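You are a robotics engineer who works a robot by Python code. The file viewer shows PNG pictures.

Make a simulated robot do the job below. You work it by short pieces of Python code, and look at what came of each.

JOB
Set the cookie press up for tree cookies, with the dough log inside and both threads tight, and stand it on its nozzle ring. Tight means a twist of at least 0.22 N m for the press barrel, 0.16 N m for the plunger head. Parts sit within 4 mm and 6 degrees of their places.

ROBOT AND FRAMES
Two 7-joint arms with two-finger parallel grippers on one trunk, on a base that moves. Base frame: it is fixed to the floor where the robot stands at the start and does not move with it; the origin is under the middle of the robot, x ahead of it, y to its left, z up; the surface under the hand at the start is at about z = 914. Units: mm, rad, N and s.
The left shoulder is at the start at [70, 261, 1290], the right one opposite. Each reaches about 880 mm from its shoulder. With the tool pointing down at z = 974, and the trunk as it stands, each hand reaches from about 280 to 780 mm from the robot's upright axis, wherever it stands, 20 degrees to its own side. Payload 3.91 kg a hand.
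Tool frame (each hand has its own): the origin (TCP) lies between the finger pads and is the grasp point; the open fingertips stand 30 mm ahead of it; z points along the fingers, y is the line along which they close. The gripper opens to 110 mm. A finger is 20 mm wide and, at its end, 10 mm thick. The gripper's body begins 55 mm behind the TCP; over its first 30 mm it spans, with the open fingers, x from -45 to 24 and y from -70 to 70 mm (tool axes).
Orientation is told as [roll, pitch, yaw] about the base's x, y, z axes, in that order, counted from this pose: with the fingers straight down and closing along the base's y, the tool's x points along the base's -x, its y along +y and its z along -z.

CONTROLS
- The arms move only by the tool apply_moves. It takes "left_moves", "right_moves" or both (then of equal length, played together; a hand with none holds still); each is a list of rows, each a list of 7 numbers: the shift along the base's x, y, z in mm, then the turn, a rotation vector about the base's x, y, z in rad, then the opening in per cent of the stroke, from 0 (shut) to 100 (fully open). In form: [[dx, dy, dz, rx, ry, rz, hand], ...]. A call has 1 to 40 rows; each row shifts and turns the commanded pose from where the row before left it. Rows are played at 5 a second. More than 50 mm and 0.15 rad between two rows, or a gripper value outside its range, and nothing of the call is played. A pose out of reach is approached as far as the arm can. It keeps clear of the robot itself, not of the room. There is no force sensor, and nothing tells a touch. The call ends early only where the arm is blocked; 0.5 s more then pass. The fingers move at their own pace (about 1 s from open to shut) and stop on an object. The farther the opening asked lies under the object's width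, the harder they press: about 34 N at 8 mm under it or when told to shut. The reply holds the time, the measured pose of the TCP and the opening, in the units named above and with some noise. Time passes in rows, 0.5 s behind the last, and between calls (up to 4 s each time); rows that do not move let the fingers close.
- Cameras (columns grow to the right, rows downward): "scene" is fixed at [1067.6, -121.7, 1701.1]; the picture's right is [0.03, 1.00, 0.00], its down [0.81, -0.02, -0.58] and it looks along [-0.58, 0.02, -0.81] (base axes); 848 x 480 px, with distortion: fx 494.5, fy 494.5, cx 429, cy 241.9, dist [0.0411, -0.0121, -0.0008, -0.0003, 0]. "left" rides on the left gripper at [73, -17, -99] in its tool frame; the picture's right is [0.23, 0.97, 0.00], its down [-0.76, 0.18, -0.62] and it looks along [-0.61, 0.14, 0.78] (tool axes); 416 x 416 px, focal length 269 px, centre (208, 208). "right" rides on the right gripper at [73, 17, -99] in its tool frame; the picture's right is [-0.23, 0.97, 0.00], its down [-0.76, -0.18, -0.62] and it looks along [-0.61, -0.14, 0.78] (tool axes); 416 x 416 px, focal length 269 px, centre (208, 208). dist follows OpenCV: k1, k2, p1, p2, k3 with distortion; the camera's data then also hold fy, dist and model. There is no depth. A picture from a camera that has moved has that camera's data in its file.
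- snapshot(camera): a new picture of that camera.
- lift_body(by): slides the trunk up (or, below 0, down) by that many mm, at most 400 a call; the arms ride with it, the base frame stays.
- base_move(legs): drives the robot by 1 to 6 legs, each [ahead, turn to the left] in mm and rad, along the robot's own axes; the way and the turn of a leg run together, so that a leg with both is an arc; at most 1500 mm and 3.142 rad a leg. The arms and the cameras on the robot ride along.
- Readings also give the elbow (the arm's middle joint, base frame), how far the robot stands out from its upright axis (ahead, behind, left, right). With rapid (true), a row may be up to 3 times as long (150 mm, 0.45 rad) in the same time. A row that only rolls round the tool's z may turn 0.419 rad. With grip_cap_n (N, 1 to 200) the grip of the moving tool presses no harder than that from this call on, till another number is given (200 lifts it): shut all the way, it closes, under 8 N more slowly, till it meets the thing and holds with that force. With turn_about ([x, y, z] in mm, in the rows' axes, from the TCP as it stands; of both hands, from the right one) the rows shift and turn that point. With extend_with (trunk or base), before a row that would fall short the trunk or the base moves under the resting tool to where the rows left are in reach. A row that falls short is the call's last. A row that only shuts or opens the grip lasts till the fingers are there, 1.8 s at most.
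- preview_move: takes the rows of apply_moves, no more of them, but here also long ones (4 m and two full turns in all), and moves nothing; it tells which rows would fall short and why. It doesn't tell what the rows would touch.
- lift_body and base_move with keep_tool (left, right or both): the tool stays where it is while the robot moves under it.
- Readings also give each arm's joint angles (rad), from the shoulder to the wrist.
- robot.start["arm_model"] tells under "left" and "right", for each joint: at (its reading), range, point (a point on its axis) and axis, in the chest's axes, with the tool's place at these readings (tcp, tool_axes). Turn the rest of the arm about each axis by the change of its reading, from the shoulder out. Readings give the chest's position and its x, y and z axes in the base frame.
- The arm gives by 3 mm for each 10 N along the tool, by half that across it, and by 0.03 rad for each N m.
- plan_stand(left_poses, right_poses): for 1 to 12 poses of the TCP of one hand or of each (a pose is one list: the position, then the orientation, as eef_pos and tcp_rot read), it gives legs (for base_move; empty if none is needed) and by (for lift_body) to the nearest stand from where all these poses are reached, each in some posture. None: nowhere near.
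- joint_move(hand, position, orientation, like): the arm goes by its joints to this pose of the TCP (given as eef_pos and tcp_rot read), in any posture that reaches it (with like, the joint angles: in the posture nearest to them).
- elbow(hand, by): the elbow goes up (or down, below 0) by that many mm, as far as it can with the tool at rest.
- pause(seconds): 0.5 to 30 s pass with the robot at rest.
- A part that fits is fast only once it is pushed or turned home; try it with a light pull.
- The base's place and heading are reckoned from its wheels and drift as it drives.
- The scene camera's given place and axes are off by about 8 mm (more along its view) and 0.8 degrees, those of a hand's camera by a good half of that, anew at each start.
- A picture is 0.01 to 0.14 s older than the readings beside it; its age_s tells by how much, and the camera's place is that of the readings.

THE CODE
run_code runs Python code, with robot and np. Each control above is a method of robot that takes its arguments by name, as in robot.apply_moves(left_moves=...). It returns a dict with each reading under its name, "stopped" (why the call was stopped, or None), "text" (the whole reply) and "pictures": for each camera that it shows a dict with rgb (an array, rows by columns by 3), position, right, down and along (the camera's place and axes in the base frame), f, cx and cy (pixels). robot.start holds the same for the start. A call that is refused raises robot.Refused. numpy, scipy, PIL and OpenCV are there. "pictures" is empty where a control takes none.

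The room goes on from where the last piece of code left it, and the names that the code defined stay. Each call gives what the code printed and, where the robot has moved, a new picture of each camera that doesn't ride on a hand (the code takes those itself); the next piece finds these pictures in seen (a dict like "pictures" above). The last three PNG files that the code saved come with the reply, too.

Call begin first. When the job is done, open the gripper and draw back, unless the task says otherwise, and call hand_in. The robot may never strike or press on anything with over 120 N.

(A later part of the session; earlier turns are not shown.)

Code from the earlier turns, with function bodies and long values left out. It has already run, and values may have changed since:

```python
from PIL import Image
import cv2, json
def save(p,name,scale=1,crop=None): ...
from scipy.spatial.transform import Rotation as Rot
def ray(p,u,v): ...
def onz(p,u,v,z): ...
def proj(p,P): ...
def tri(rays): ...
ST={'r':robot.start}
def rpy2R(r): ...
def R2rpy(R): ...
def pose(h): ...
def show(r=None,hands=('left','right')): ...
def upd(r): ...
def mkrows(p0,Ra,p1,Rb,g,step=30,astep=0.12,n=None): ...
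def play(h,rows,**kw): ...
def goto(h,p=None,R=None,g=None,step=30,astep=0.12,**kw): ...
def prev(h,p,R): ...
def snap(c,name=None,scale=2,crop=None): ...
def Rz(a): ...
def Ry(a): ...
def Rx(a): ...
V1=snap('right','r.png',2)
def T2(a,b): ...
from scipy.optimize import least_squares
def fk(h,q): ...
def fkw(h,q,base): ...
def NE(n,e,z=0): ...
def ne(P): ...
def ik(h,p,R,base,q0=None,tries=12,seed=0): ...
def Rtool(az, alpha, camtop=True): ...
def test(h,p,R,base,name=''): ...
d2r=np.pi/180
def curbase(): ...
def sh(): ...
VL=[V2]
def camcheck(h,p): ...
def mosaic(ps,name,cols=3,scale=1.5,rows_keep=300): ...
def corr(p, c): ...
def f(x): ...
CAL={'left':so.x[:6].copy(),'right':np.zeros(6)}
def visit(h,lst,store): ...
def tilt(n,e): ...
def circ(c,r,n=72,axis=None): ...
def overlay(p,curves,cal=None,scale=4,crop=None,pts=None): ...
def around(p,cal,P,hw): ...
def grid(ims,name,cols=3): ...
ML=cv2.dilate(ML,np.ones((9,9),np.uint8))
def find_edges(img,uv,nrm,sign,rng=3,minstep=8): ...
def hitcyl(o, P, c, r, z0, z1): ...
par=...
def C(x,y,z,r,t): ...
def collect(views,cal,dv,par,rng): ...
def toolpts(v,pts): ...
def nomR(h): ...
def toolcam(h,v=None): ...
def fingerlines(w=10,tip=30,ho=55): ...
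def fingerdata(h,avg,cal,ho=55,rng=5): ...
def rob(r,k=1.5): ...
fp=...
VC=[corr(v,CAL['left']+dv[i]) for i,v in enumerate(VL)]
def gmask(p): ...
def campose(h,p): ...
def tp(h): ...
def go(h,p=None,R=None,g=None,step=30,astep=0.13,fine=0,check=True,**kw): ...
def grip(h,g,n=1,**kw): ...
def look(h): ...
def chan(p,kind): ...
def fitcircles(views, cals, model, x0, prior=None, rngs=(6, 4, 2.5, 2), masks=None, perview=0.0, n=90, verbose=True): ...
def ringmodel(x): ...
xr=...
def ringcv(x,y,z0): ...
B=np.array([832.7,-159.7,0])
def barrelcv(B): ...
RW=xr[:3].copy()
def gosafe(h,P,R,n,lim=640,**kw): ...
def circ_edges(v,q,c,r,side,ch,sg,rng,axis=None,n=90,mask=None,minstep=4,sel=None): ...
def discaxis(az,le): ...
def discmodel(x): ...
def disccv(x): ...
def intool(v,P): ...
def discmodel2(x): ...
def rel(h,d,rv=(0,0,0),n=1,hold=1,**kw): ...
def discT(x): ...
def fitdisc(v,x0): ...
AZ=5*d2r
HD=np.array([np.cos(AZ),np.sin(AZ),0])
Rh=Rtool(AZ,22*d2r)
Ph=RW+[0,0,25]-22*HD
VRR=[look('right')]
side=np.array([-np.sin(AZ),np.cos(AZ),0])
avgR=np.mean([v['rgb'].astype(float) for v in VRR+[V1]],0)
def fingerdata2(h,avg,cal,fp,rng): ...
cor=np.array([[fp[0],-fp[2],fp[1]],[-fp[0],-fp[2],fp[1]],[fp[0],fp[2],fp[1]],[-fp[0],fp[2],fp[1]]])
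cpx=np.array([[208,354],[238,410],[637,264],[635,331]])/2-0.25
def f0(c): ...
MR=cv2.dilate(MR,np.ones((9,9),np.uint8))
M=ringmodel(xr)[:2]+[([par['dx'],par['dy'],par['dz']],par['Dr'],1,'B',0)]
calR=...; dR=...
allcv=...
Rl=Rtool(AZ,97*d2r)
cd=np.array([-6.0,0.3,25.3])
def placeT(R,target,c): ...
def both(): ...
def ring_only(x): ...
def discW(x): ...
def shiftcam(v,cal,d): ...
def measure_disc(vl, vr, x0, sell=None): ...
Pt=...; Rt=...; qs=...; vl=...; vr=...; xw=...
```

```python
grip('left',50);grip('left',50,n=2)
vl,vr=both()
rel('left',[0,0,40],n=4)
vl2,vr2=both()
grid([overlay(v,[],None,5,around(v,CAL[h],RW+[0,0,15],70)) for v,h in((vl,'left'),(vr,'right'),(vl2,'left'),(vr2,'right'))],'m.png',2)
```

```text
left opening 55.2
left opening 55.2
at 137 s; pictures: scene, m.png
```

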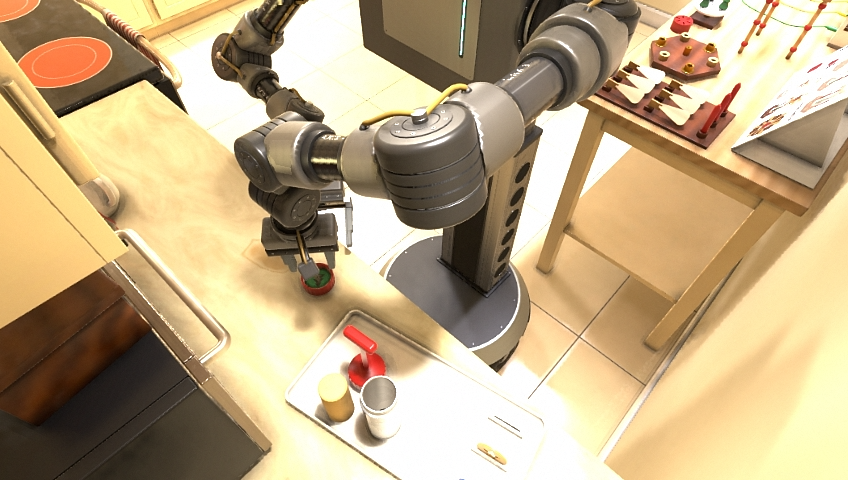

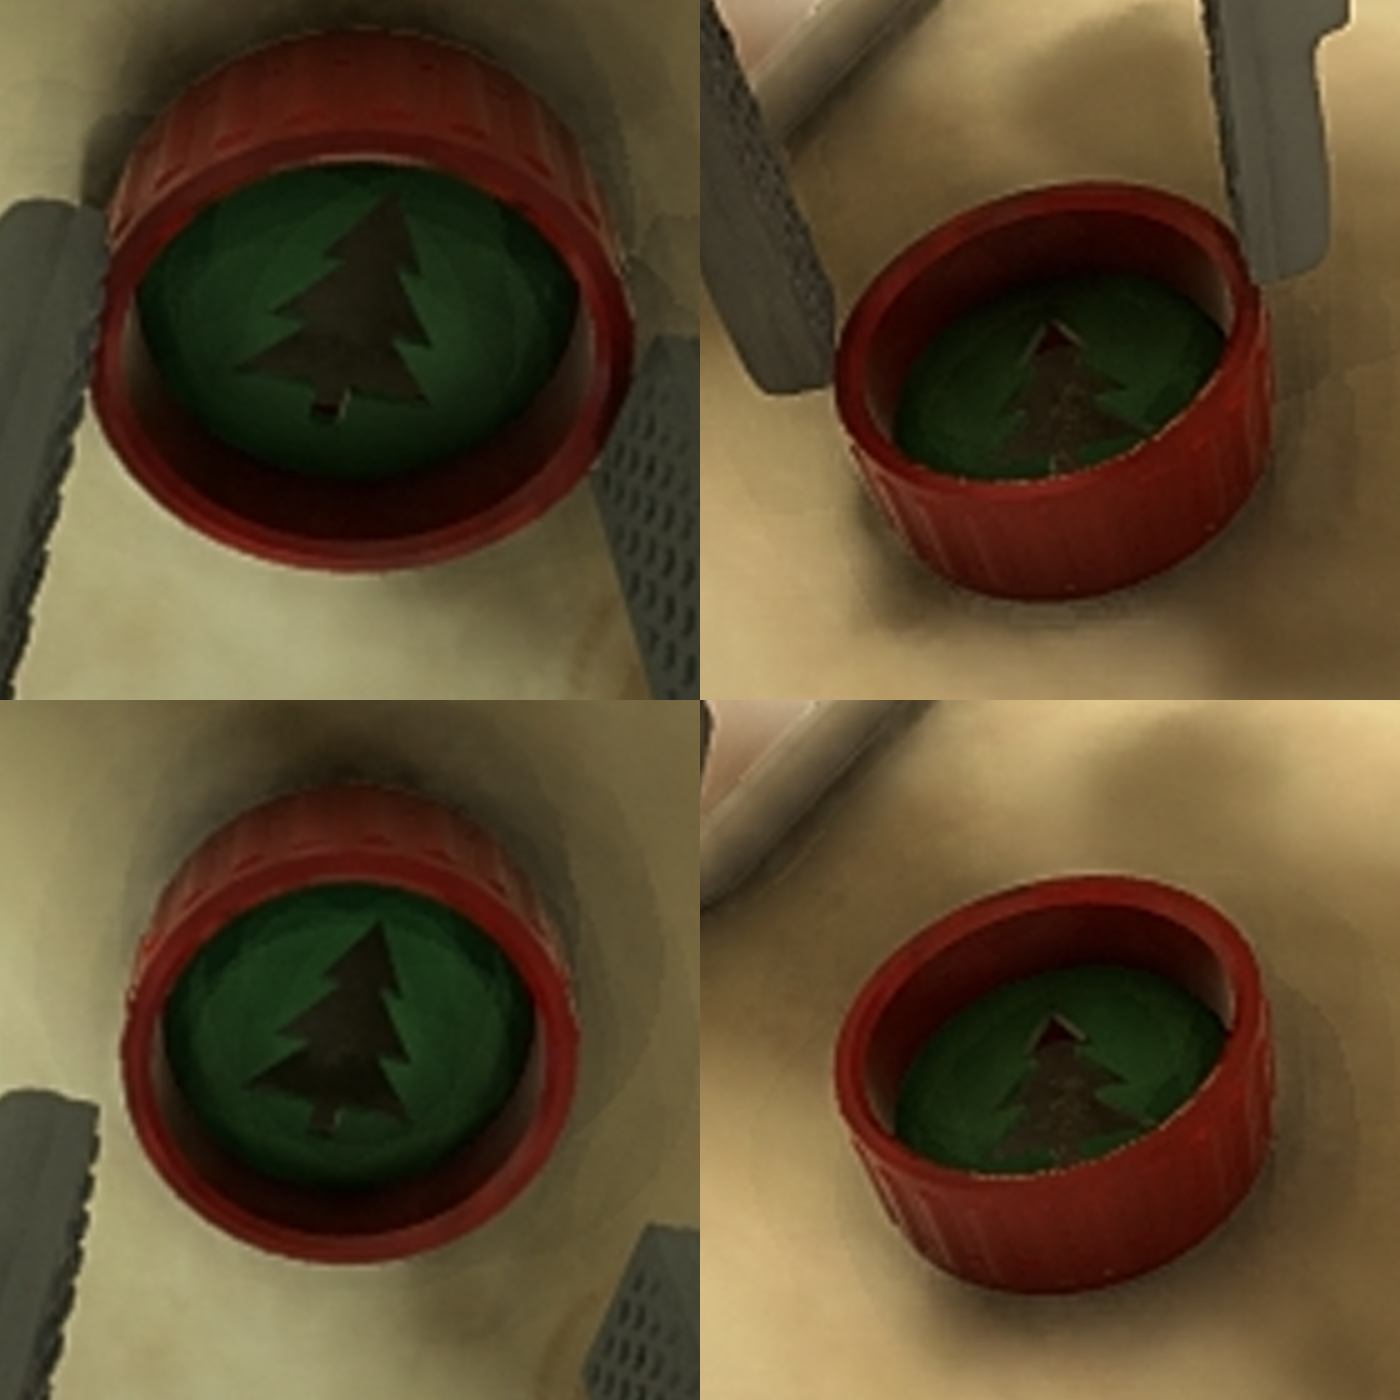

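```python
def croppx(v,h,P,hw,sc,u,vv):
    c=around(v,CAL[h],P,hw);return c[0]+(u+.5)/sc-.5,c[1]+(vv+.5)/sc-.5
for a,b in(((382,222),(355,313)),((409,360),(295,450))):
    print(tri([ray(corr(vl2,CAL['left']),*croppx(vl2,'left',RW+[0,0,15],70,5,*a)),ray(corr(vr2,CAL['right']),*croppx(vr2,'right',RW+[0,0,15],70,5,*b))]))
Rv0=Rtool(AZ,90*d2r)
go('left',RW+[0,0,220],Rv0,g=66)
Ph=RW+[0,0,24.5]-20*HD
go('right',Ph+[0,0,10],Rh,g=72,step=15)
go('right',Ph,Rh,step=5)
v=look('right');x,_=fitcircles([v],[CAL['right']],ring_only,RW,prior=[2,2,1],rngs=(4,3,2))
print('ring base in tool',intool(v,x),'wanted',Rh.T@(RW-Ph))
save(v,'a.png',2)
```

```text
(array([ 587.139, -293.568,  922.972]), [0.3265530644081609, 0.32655306440806214])
(array([ 566.601, -294.342,  921.844]), [10.00046850208547, 10.00046850208545])
left at [ 573.  -295.9 1133.7] ne [ 616.  190. 1134.] err [ 1.2 -1.3 -0.5] [0.4 4.7 1. ] open 72.0 q [ 2.    0.12 -1.92  1.78 -1.19  0.35  0.94] elb [ 548.  414. 1465.]
right at [ 551.9 -296.6  947.8] ne [602. 175. 948.] err [ 0.  -0.2 -1. ] [-6.1 -1.  -1. ] open 78.8 q [ 0.68  0.45 -1.54  1.93  0.28 -0.66 -2.41] elb [ 430. -261. 1045.]
right at [ 553.6 -295.9  939.3] ne [602. 177. 939.] err [1.6 0.5 0.6] [ 5.2 -1.2 -0.6] open 78.8 q [ 0.67  0.44 -1.54  1.91  0.29 -0.64 -2.4 ] elb [ 425. -259. 1040.]
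fit [ 573.1  -293.66  914.92] n 85 med px 0.09
ring base in tool [-15.312  -0.45   27.346] wanted [-15.224   0.     27.722]
at 140 s; pictures: scene, a.png
```

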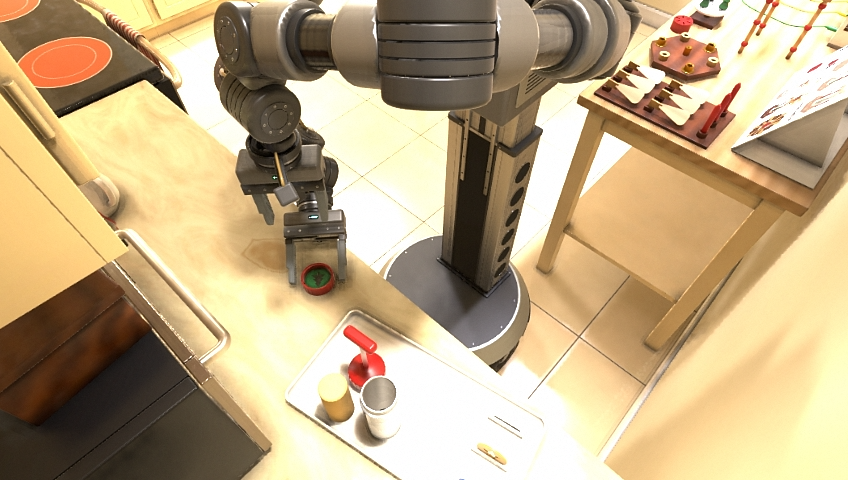

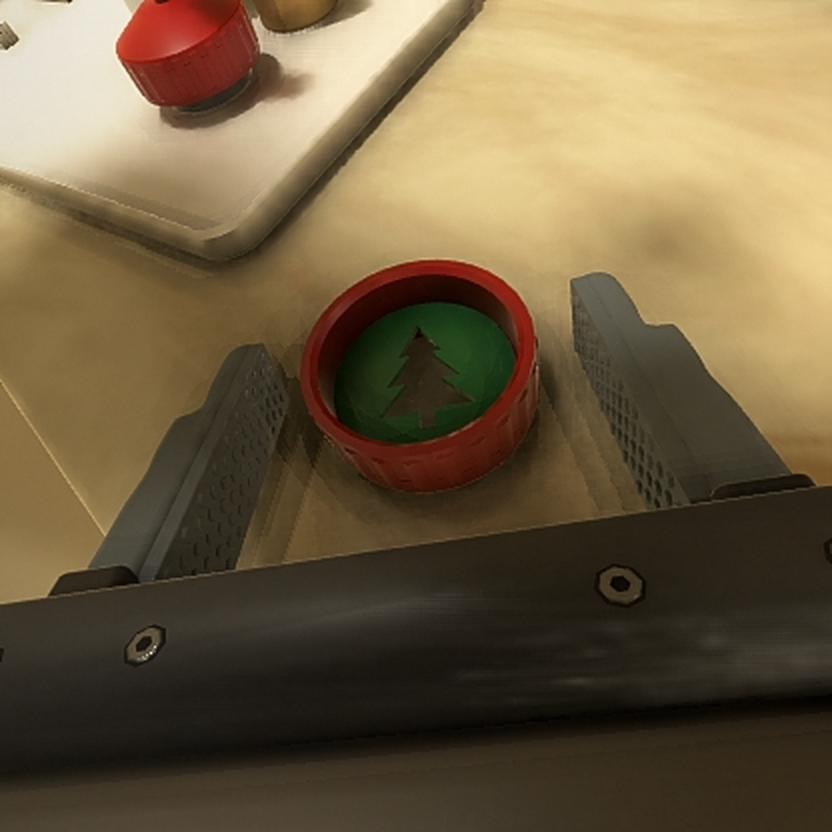

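```python
rel('right',HD*2)
grip('right',0,grip_cap_n=200);grip('right',0,n=2)
vr=look('right');save(vr,'a.png',2)
vs=[look('left')]
B=np.array([832.7,-159.7,0])
go('left',RW+[0,0,220],Rtool(-60*d2r,90*d2r));vs.append(look('left'))
xs,_=fitcircles(vs,[CAL['left']]*2,ring_only,RW,prior=[2,2,.3],rngs=(3,2,2),perview=0.6)
VB=[]
for az in (-170,-80,10,100):
    go('left',B+[0,0,1115],Rtool(az*d2r,90*d2r));VB.append(look('left'))
grid([overlay(v,barrelcv(B)[:3],CAL['left'],5,around(v,CAL['left'],B+[0,0,1040],80)) for v in VB],'m.png',2)
```

```text
right opening 57.5
right opening 57.5
left at [ 572.4 -295.7 1132.5] ne [ 616.  190. 1133.] err [ 0.5 -1.1 -1.7] [ 1.9 -5.3  0.9] open 72.0 q [ 2.06  0.08 -2.03  1.8  -1.07  0.39 -0.16] elb [ 536.  404. 1488.]
fit [ 572.12 -294.81  914.  ] n 132 med px 0.26
left at [ 831.9 -159.4 1115.5] ne [ 705.  469. 1115.] err [-0.8  0.3  0.5] [-2.8  3.4 -5.7] open 72.0 q [ 2.05  0.56 -2.3   1.55 -1.12  0.42 -2.84] elb [ 496.  576. 1454.]
left at [ 833.7 -160.1 1114.5] ne [ 707.  470. 1114.] err [ 1.  -0.4 -0.5] [-2.2  3.9  4.6] open 72.0 q [ 1.98  0.6  -2.14  1.52 -1.26  0.36 -1.32] elb [ 502.  585. 1434.]
left at [ 833.2 -159.7 1115.9] ne [ 706.  470. 1116.] err [0.5 0.  0.9] [1.4 0.8 1.1] open 72.0 q [ 1.96  0.6  -2.11  1.52 -1.28  0.34  0.24] elb [ 504.  588. 1432.]
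left at [ 832.9 -158.9 1114.4] ne [ 706.  470. 1114.] err [ 0.2  0.8 -0.6] [2.8 0.9 1.4] open 72.0 q [ 1.96  0.6  -2.1   1.51 -1.28  0.34  1.81] elb [ 502.  587. 1429.]
at 157 s; pictures: scene, a.png, m.png
```

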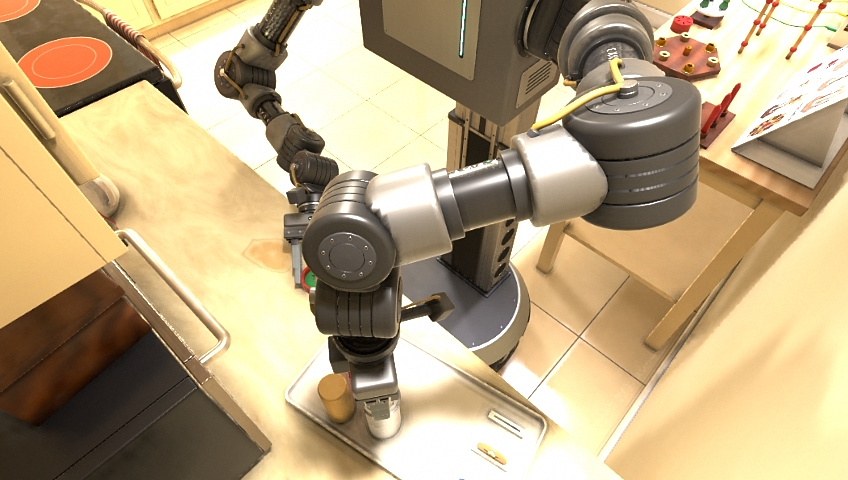

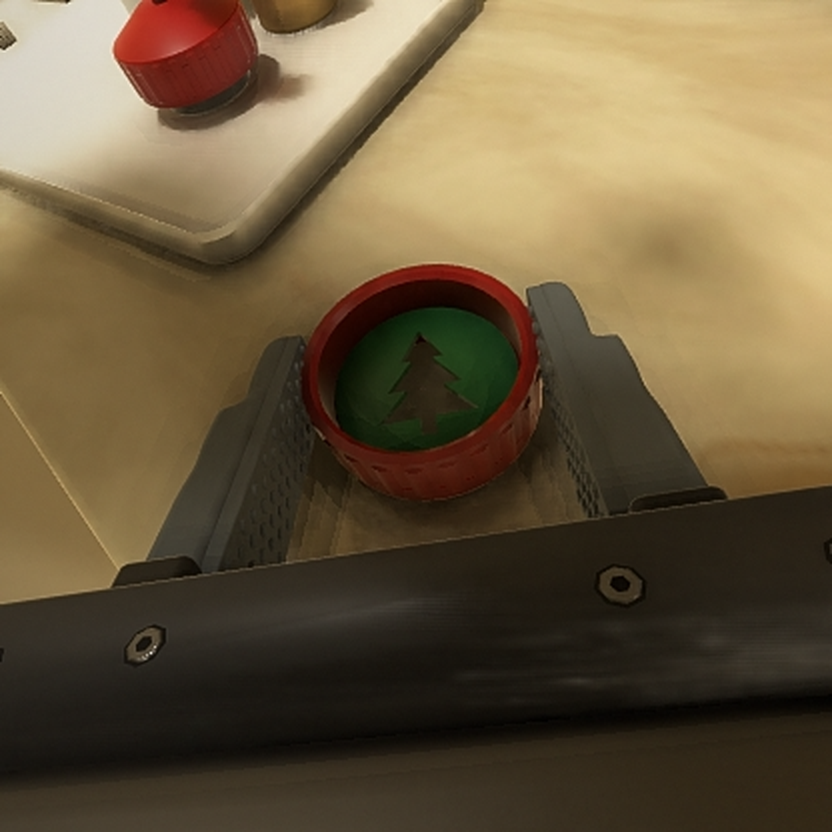

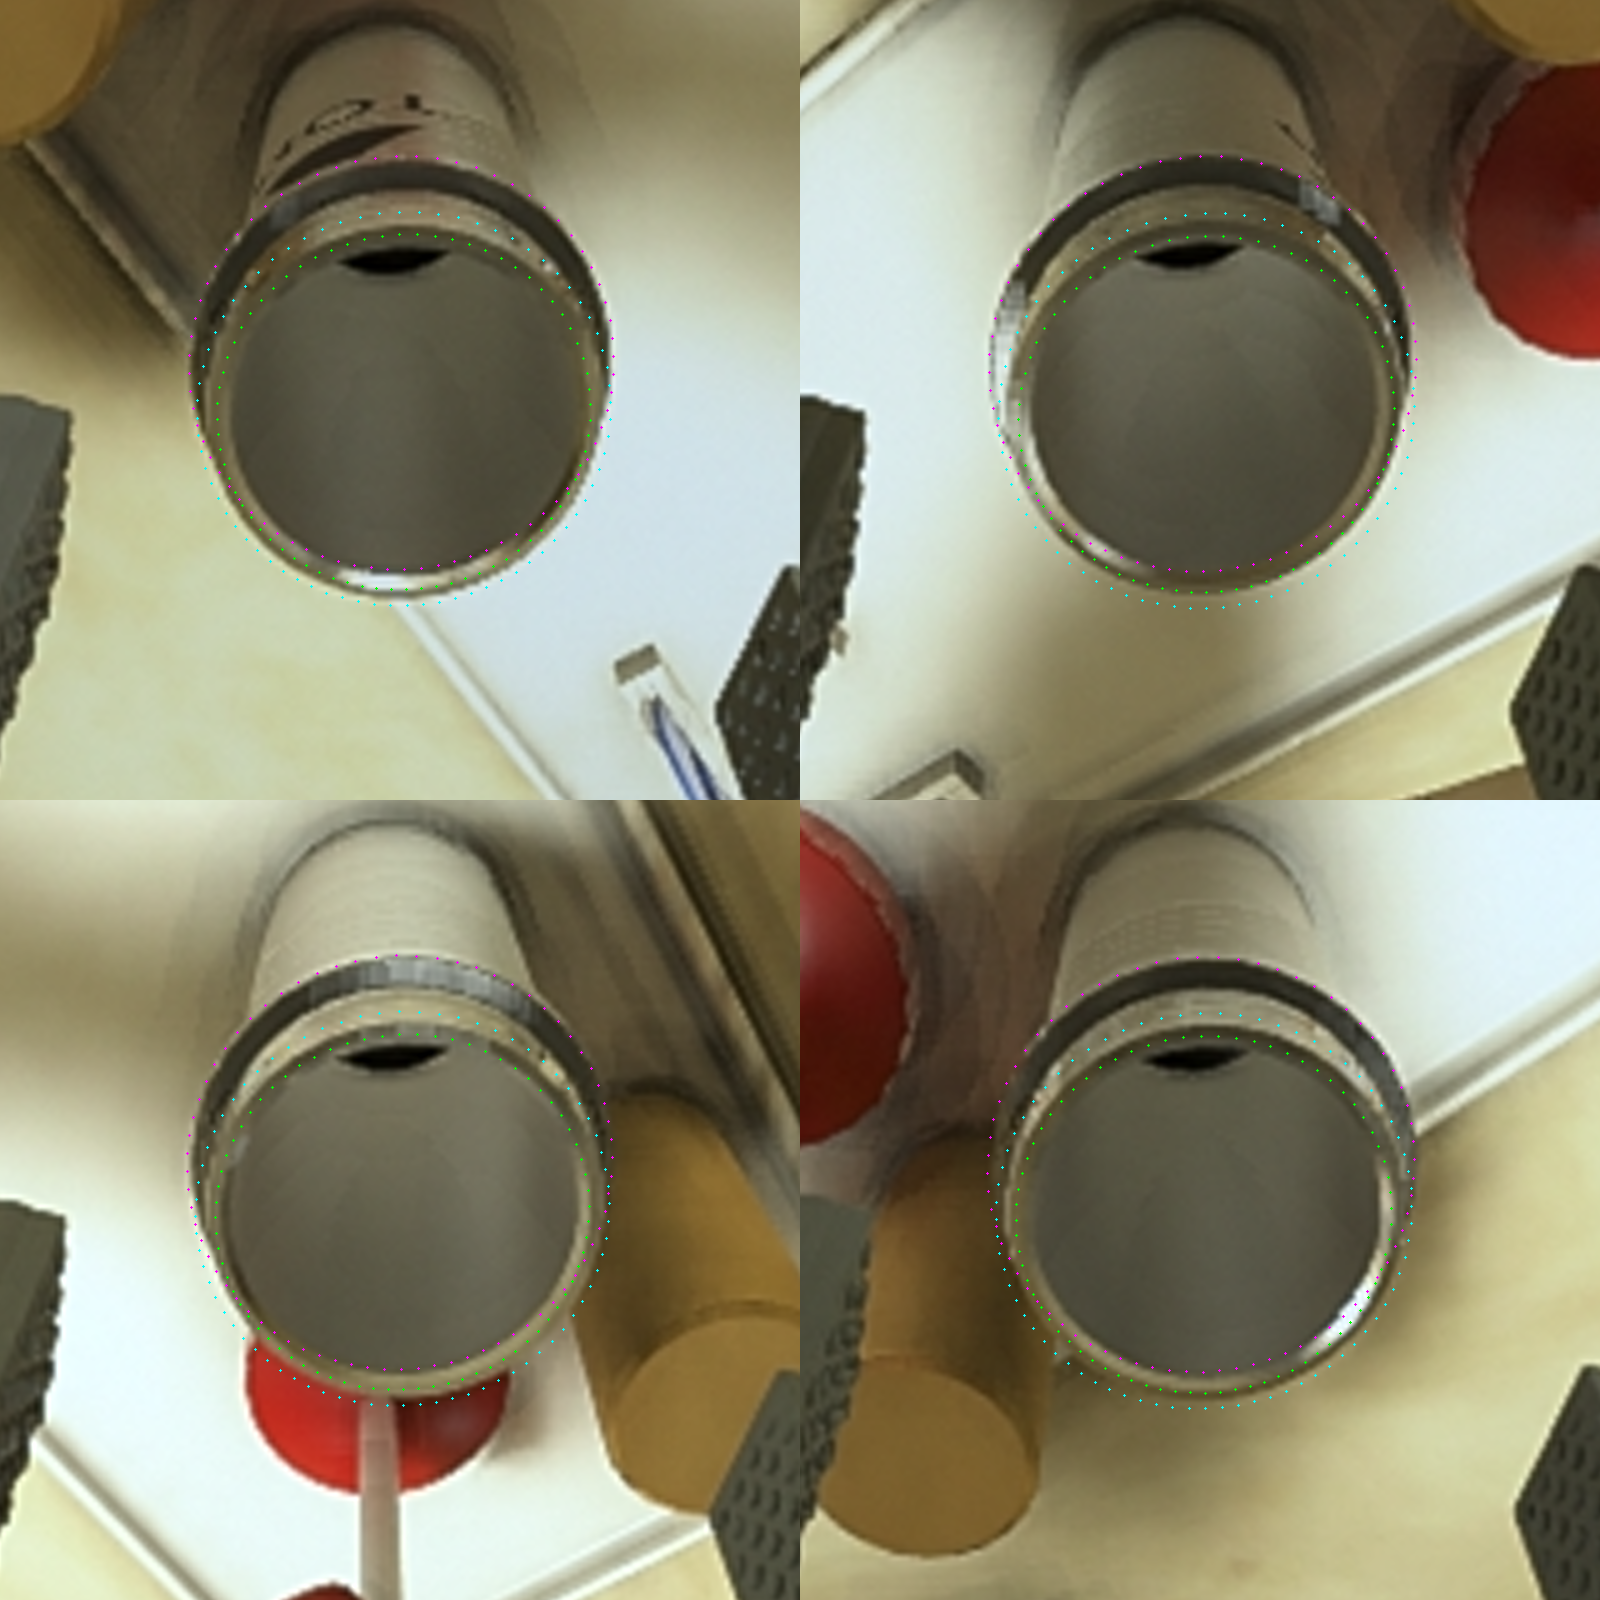

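```python
RW=np.r_[(RW[:2]+xs[:2])/2,914.1]
def barrelmodel(x):
    return [([x[0],x[1],x[2]],x[3],1,'L',0,None,lambda P,nr:np.ones(len(P),bool)),([x[0],x[1],x[4]],x[5],-1,'L',1)]
def barrelmodel(x): return [([x[0],x[1],x[2]],x[3],1,'L',0),([x[0],x[1],x[4]],x[5],-1,'L',1)]
vs=VB+[VL[i] for i in(1,2,7,8,12)]
xb,dd=fitcircles(vs,[CAL['left']]*len(vs),barrelmodel,[832.7,-159.7,1048,24.8,1034,28],prior=[2,2,2,1,3,1],perview=0.6,rngs=(2.5,2,1.5))
print(dd)
Bt=xb[:3].copy()
Rb=Rtool(185*d2r,90*d2r)   # q7 near +3 would be too far; see preview
for az in (5,150,160):
    print(az,prev('left',Bt+[0,0,60],Rtool(az*d2r,90*d2r))[:80])
# plunger handle
print(tri([ray(VC[1],193/1.5,236/1.5),ray(VC[4],(440)/1.5,(729-450)/1.5),ray(VC[5],(936-624)/1.5,(772-450)/1.5),ray(VC[6],(1434-1248)/1.5,(700-450)/1.5)]))
print(tri([ray(VC[1],260/1.5,300/1.5),ray(VC[4],(360)/1.5,(676-450)/1.5),ray(VC[5],(941-624)/1.5,(686-450)/1.5),ray(VC[6],(1530-1248)/1.5,(655-450)/1.5)]))
```

```text
fit [ 833.02 -159.46 1046.43   25.11 1033.93   28.34] n 700 med px 0.27
[[ 0.097  0.069 -0.657]
 [ 0.048  0.229  0.126]
 [-0.054  0.489 -1.292]
 [ 0.111  0.518  1.274]
 [-0.249 -1.045 -0.371]
 [ 0.055  0.339  1.914]
 [-0.088 -0.607 -1.326]
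 [-0.086  0.037 -0.562]
 [ 0.138 -0.05   1.038]]
5 every row is in reach
150 every row is in reach
160 every row is in reach
(array([ 741.551, -211.442, 1053.919]), [1.7629484956338048, 0.37722872302149946, 1.4309587840290998, 0.24215181217357937])
(array([ 772.625, -169.364, 1054.912]), [0.5157925133739979, 0.5101934735411153, 0.14445469696150723, 0.7410398864316335])
at 157 s; pictures: scene
```

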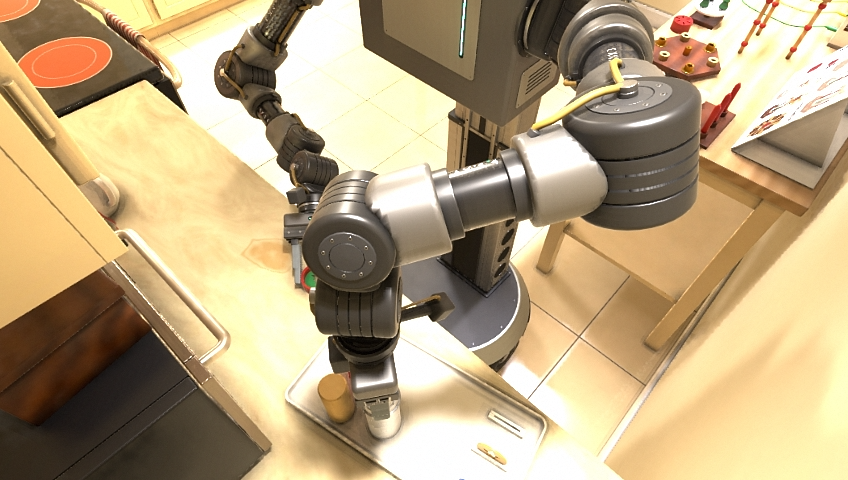

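```python
Rb=Rtool(20*d2r,90*d2r)
Pb=np.array([Bt[0],Bt[1]-0.1,1066.5])
go('left',Pb+[0,0,30],Rb,g=62)
go('left',Pb,Rb,step=8)
def barrel_only(x): return barrelmodel([x[0],x[1],x[2],xb[3],x[2]-(xb[2]-xb[4]),xb[5]])
def fingermask(h,opening):
    q=corr(toolcam(h),CAL[h]);m=(ML if h=='left' else MR).copy()*0
    body=[(0,229),(416,293),(416,416),(0,416)] if h=='left' else [(0,300),(416,240),(416,416),(0,416)]
    cv2.fillPoly(m,[np.array(body)],1)
    for s_ in(1,-1):
        pts=np.array([[x,s_*(opening/2+y),z] for x in(-10,10) for y,z in((0,30),(10,30),(0,-50),(22,-50),(16,5))])
        cv2.fillConvexPoly(m,cv2.convexHull(np.round(proj(q,pts)).astype(np.int32)),1)
    return cv2.dilate(m,np.ones((7,7),np.uint8))
v=look('left');x,_=fitcircles([v],[CAL['left']],barrel_only,Bt,prior=[2,2,1],rngs=(4,3,2),masks=[fingermask('left',68)])
print('barrel top in tool',intool(v,x))
Image.fromarray(overlay(v,[circ(m[0],m[1]) for m in barrel_only(x)],CAL['left'],4,(50,40,380,290))).save('m.png')
```

```text
left at [ 832.1 -159.7 1097.6] ne [ 706.  469. 1098.] err [-0.9 -0.2  1.1] [-0.5  4.7 -2.6] open 68.5 q [ 1.98  0.57 -2.22  1.53 -1.17  0.36  0.45] elb [ 507.  581. 1434.]
left at [ 833.2 -160.4 1065.2] ne [ 707.  469. 1065.] err [ 0.2 -0.9 -1.3] [-0.3 -2.2 -2.1] open 68.5 q [ 1.92  0.57 -2.22  1.52 -1.13  0.31  0.46] elb [ 512.  584. 1416.]
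fit [ 832.28 -159.61 1047.89] n 76 med px 0.27
barrel top in tool [-0.665 -1.128 17.28 ]
at 161 s; pictures: scene, m.png
```

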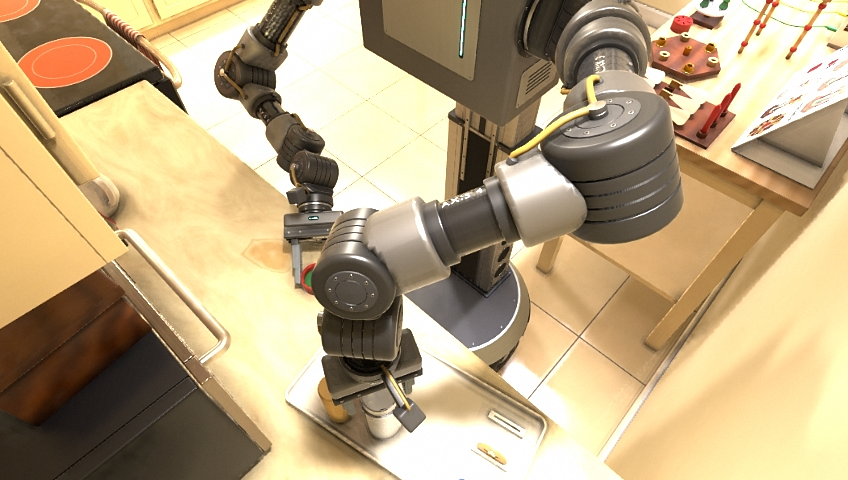

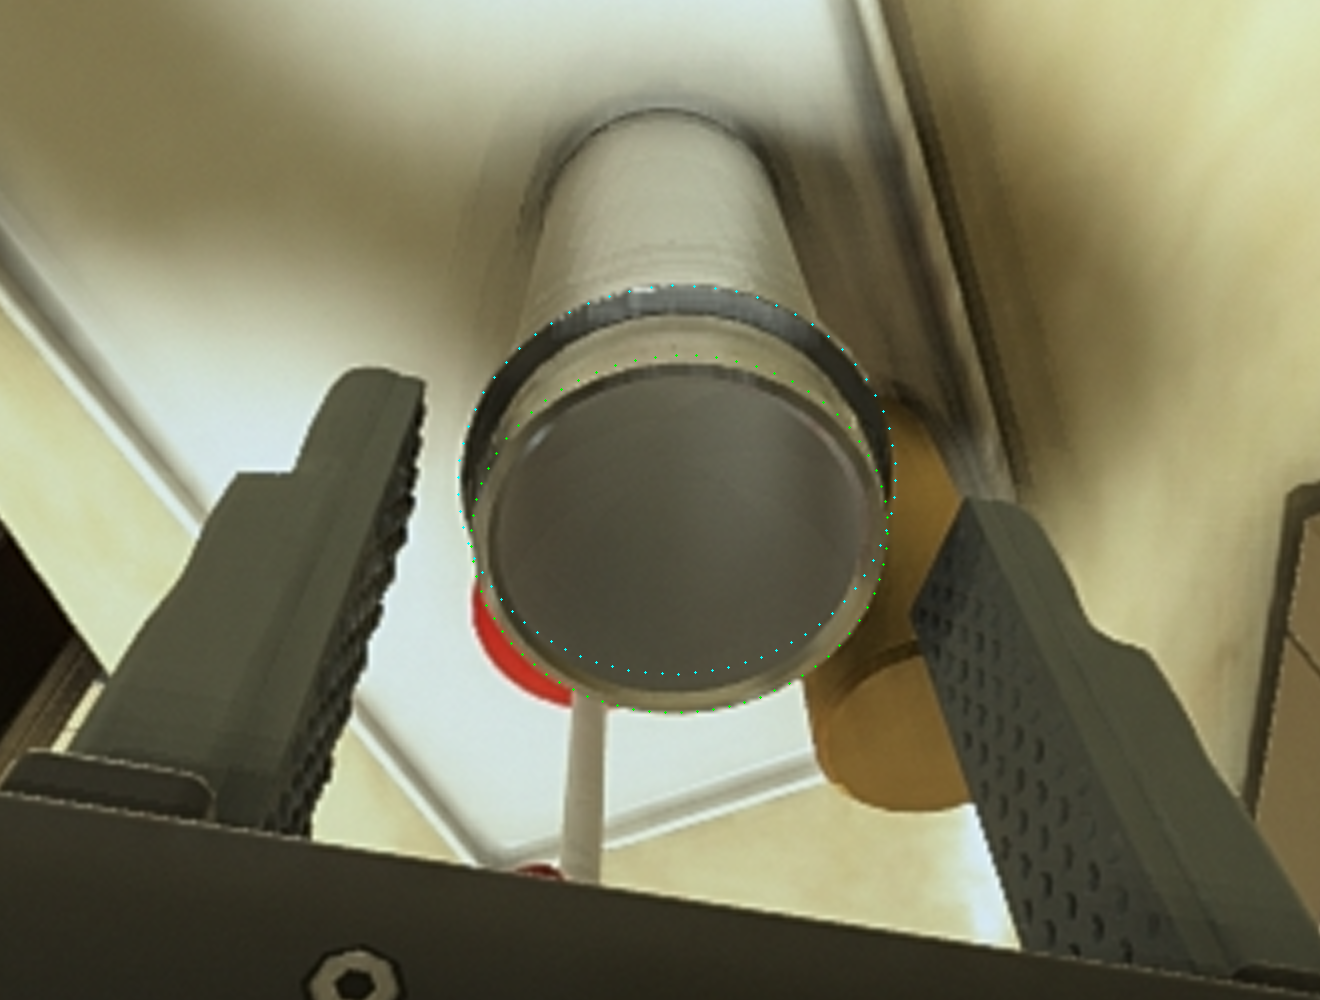

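```python
rel('left',Rb@np.array([-0.6,-1.1,-2.0]),hold=2)
v=look('left');x,_=fitcircles([v],[CAL['left']],barrel_only,Bt,prior=[2,2,1],rngs=(4,3,2),masks=[fingermask('left',68)])
print('barrel top in tool',intool(v,x))
grip('left',0,grip_cap_n=20);grip('left',0,n=2)
va=look('left');print(va['tcp'][0],R2rpy(va['tcp'][1]))
rel('left',[0,0,15],n=3)
vb=look('left');print(ST['r']['left_opening'])
grid([overlay(v,[],None,3,(70,40,350,290)) for v in (va,vb)],'m.png',2)
```

```text
fit [ 833.17 -160.15 1048.87] n 72 med px 0.27
barrel top in tool [-0.045  0.206 19.395]
left opening 49.5
left opening 49.5
[ 833.008 -160.159 1068.189] [-0.001  0.001 -2.795]
49.5
at 165 s; pictures: scene, m.png
```

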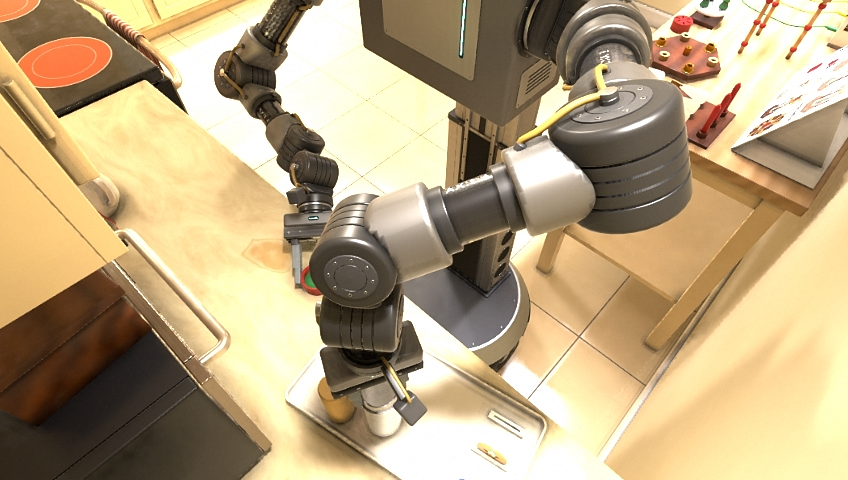

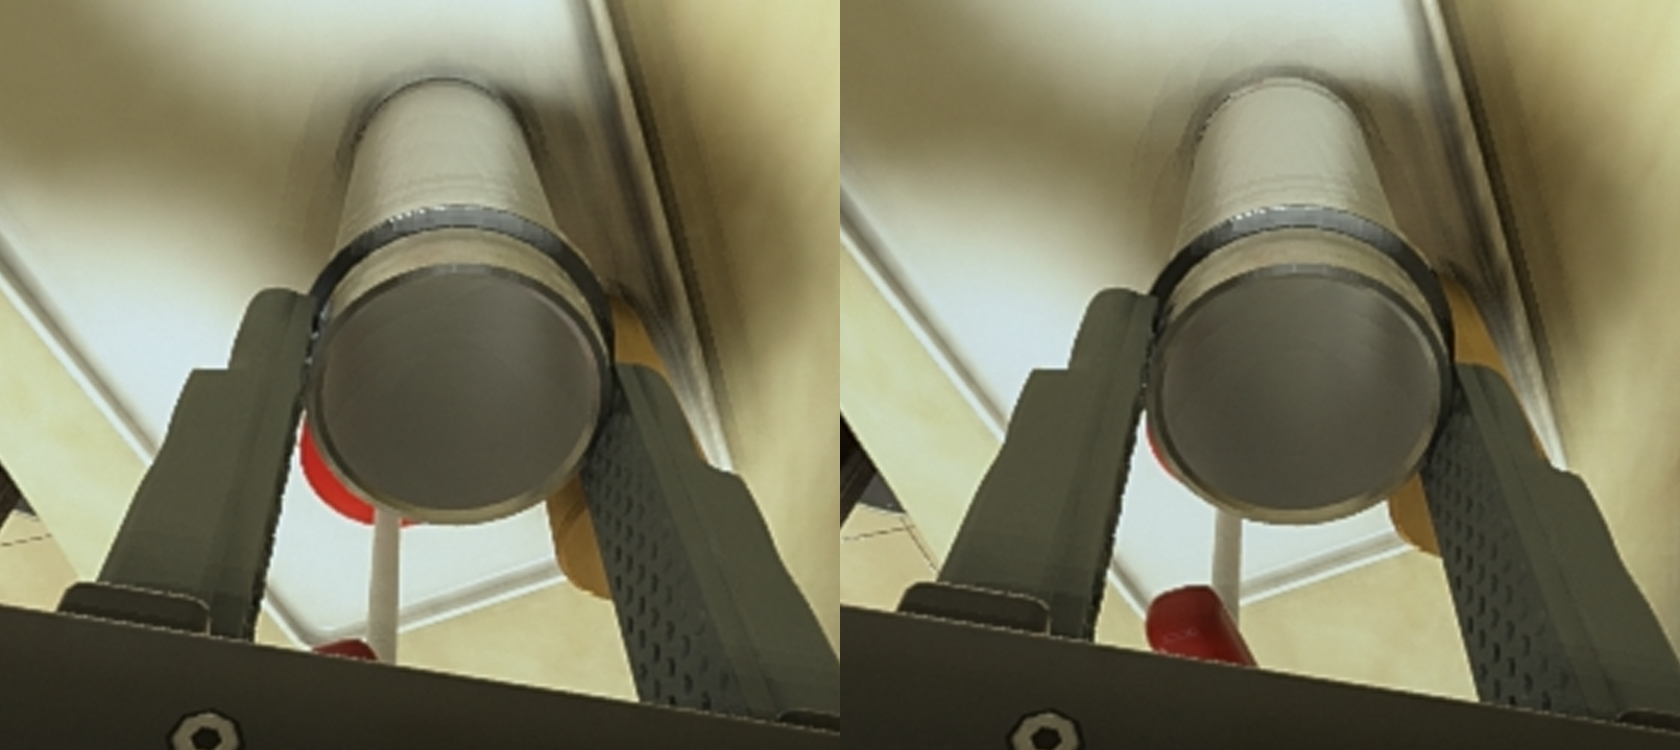

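```python
vb0=va
go('left',[Bt[0],Bt[1],1235],Rb,step=25)
Rs0=Rtool(105*d2r,90*d2r)
go('left',[RW[0],RW[1],1235],Rtool(60*d2r,90*d2r),step=25)
go('left',[RW[0],RW[1],935.2+150.2+10],Rs0,step=20)
vl,vr=both()
Pt,Rt=vl['tcp'];bot=Pt+Rt@[0,0,150.2]
print(bot-RW)
grid([overlay(v,[circ(bot,24.8)]+ringcv(*RW)[:2],CAL[h],3,c) for v,h,c in((vl,'left',(70,0,370,290)),(vr,'right',(70,0,370,290)))],'m.png',2)
```

```text
left at [ 833.4 -159.1 1234.5] ne [ 706.  470. 1234.] err [ 0.4  0.3 -0.5] [-2.2 -0.5 -2.2] open 49.5 q [ 2.24  0.5  -2.28  1.45 -1.31  0.61  0.35] elb [ 473.  557. 1519.]
left at [ 572.4 -295.  1234.1] ne [ 615.  190. 1234.] err [ 0.4 -0.3 -0.9] [-0.7  1.6 -2. ] open 49.5 q [ 2.21  0.11 -1.9   1.72 -1.23  0.59  1.84] elb [ 508.  409. 1538.]
left at [ 570.7 -295.4 1095.8] ne [ 614.  189. 1096.] err [-1.2 -0.7  0.4] [ 3.6 -0.2  0.2] open 49.5 q [ 1.91  0.1  -1.93  1.78 -1.19  0.27  2.68] elb [ 557.  408. 1438.]
[-1.195 -0.161 31.471]
at 173 s; pictures: scene, m.png
```

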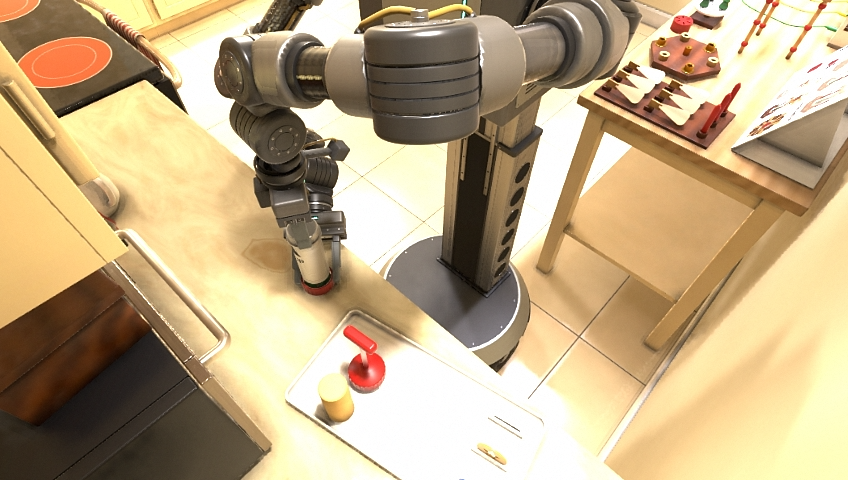

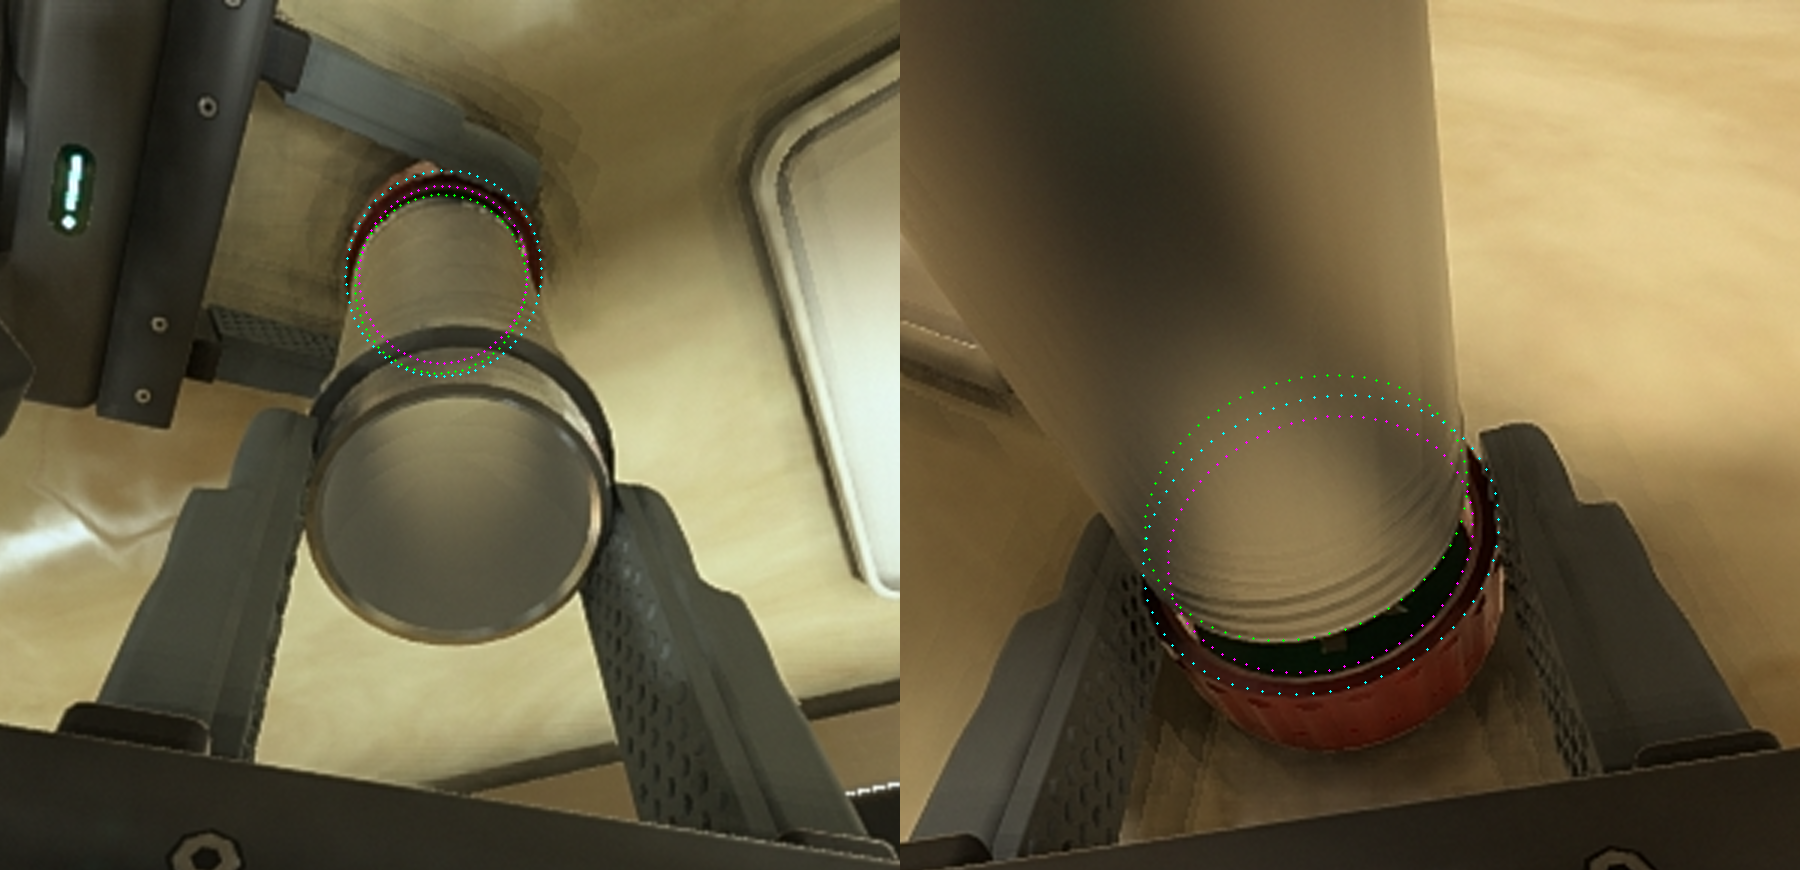

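```python
def avgpose(h,v=None):
    v=v or look(h);P,R=v['tcp'];P2,R2=pose(h)
    return (P+P2)/2,R,R2
def azof(R): return np.degrees(np.arctan2(R[1,0],R[0,0]))
def log(tag=''):
    vl,vr=both();P,R,R2=avgpose('left',vl);Q,S,_=avgpose('right',vr);r=ST['r']
    print(tag,'L',np.round(P-[RW[0],RW[1],0],1),'az %.2f/%.2f'%(azof(R),azof(R2)),'tilt',np.round(R[:2,2]*1000,0),'op',r['left_opening'],'q7',r['left_joint angles'][6],'| R',np.round(Q-Ph,1),np.round(Rot.from_matrix(S@Rh.T).as_rotvec()*1000,0),r['right_opening'])
    return vl,vr
def botmodel_factory(z): return lambda x:[([x[0],x[1],z],24.7,-1,'L',-1,None,lambda P,nr:nr@HD<-0.5)]
def ringnear(x): return [([x[0],x[1],x[2]],xr[4],-1,'RG',1,None,lambda P,nr:nr@HD<-0.55),([x[0],x[1],x[2]+xr[7]],xr[6],-1,'RG',-1,None,lambda P,nr:nr@HD<-0.5)]
vl,vr=log('start')
rel('left',[0.9,0.2,-7],n=3,hold=2);vl,vr=log('3 above')
Pt,Rt=vl['tcp'];bot=Pt+Rt@[0,0,150.2];print(bot-RW)
grid([overlay(v,[circ(bot,24.8)]+ringcv(*RW)[:2],CAL[h],6,c) for v,h,c in((vl,'left',(140,30,290,160)),(vr,'right',(135,130,285,260)))],'m.png',2)
```

```text
start L [  -1.4   -1.  1096.2] az 105.01/104.94 tilt [0. 4.] op 49.5 q7 2.683 | R [ 2.5  0.2 -0.4] [ 2. -0. -3.] 57.5
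3 above L [  -0.8   -0.9 1089. ] az 104.97/104.94 tilt [0. 2.] op 49.5 q7 2.679 | R [ 2.5  0.2 -0.4] [ 2. -0. -3.] 57.5
[-1.406 -0.482 24.754]
at 175 s; pictures: scene, m.png
```

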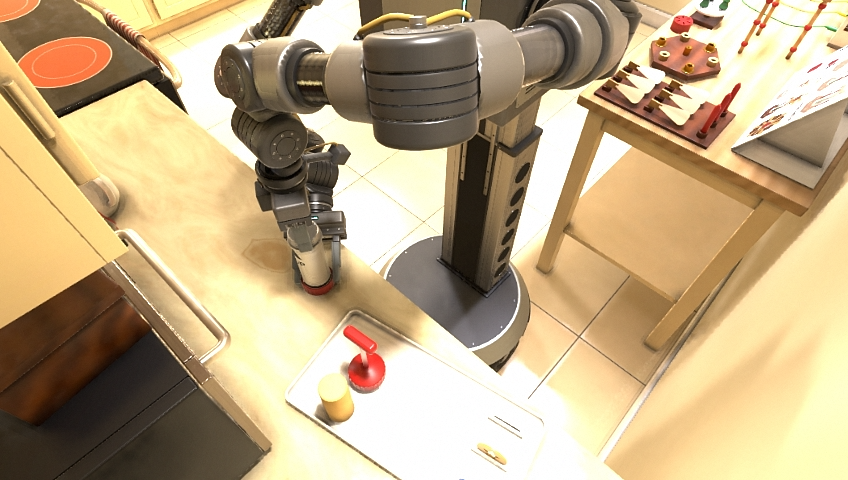

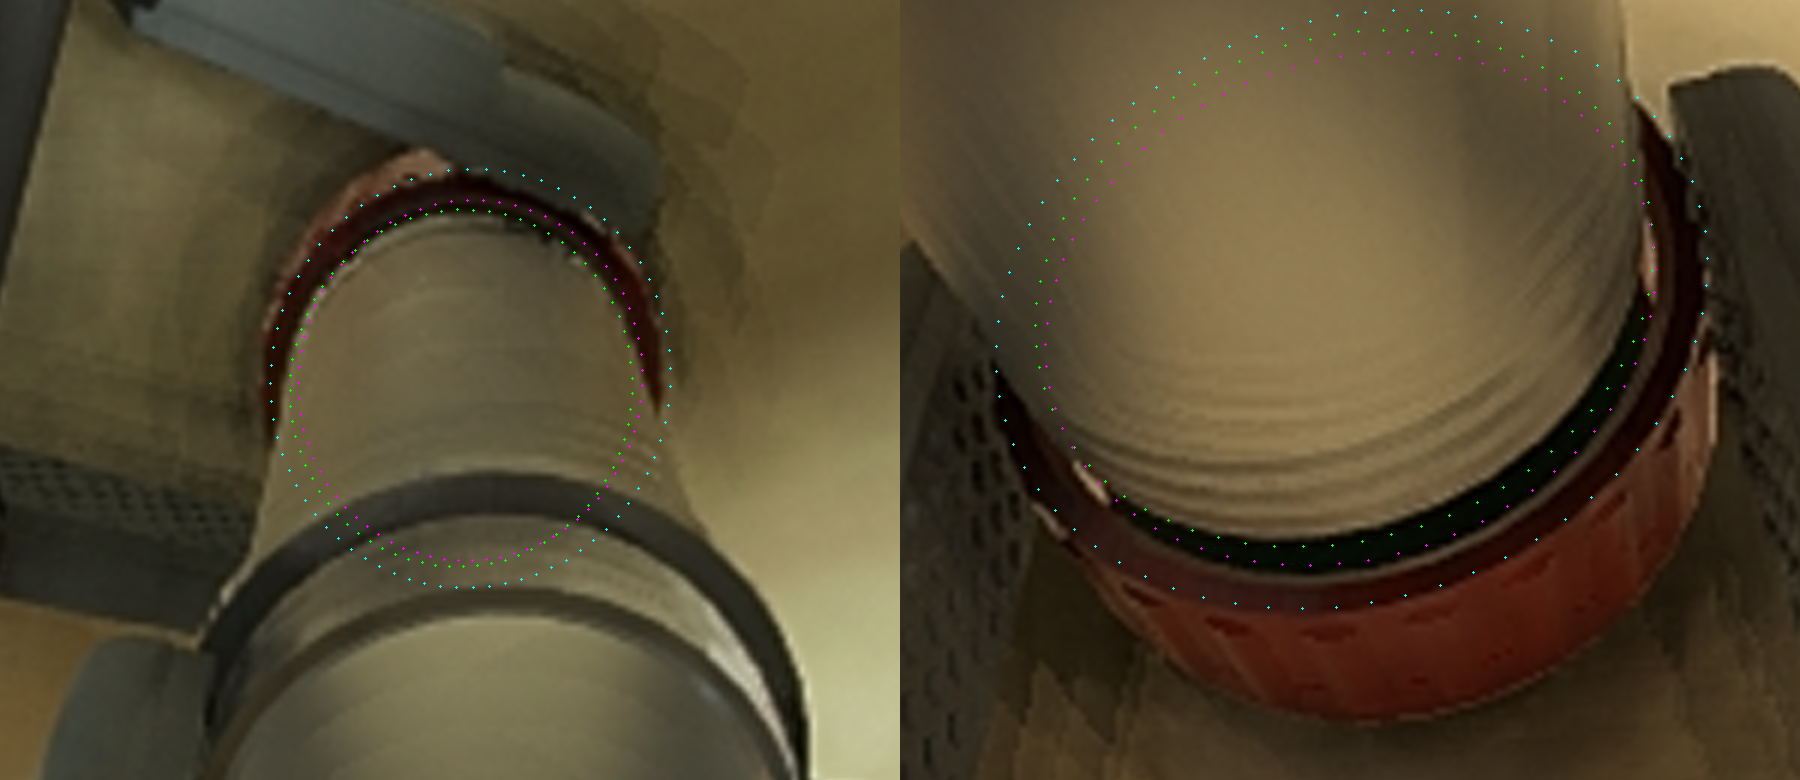

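```python
rel('left',[0.4,0.5,-2],hold=1);log('-2')
ims=[]
for i in range(6):
    rel('left',[0,0,-1.5],hold=1);vl,vr=log('%.1f'%(-2-1.5*(i+1)));ims.append(overlay(vr,[],None,4,(135,130,285,260)))
grid(ims,'m.png')
```

```text
-2 L [  -0.3    0.9 1088.1] az 104.95/104.83 tilt [-1.  4.] op 49.5 q7 2.679 | R [ 2.5  0.2 -0.4] [ 2. -1. -3.] 57.5
-3.5 L [   0.6   -0.3 1085.1] az 104.96/104.94 tilt [1. 4.] op 49.5 q7 2.676 | R [ 2.5  0.2 -0.4] [ 2. -0. -3.] 57.5
-5.0 L [  -0.5    0.5 1084.1] az 104.88/104.83 tilt [2. 1.] op 49.5 q7 2.681 | R [ 2.5  0.3 -0.4] [ 2. -1. -3.] 57.5
-6.5 L [  -0.8    0.2 1082.7] az 104.94/104.83 tilt [-1.  2.] op 49.5 q7 2.679 | R [ 2.5  0.3 -0.4] [ 2. -0. -3.] 57.5
-8.0 L [   0.6   -0.6 1080.6] az 104.95/104.94 tilt [1. 4.] op 49.5 q7 2.677 | R [ 2.5  0.3 -0.4] [ 2. -0. -3.] 57.5
-9.5 L [   0.3   -0.3 1077.9] az 104.86/104.83 tilt [-1.  3.] op 49.5 q7 2.676 | R [ 2.2  0.1 -0.5] [ 2. -2. -1.] 57.5
-11.0 L [   0.3   -0.5 1077.9] az 104.85/104.83 tilt [-1.  3.] op 49.5 q7 2.674 | R [ 2.2 -0.1 -0.5] [ 2. -2. -1.] 57.5
at 179 s; pictures: scene, m.png
```

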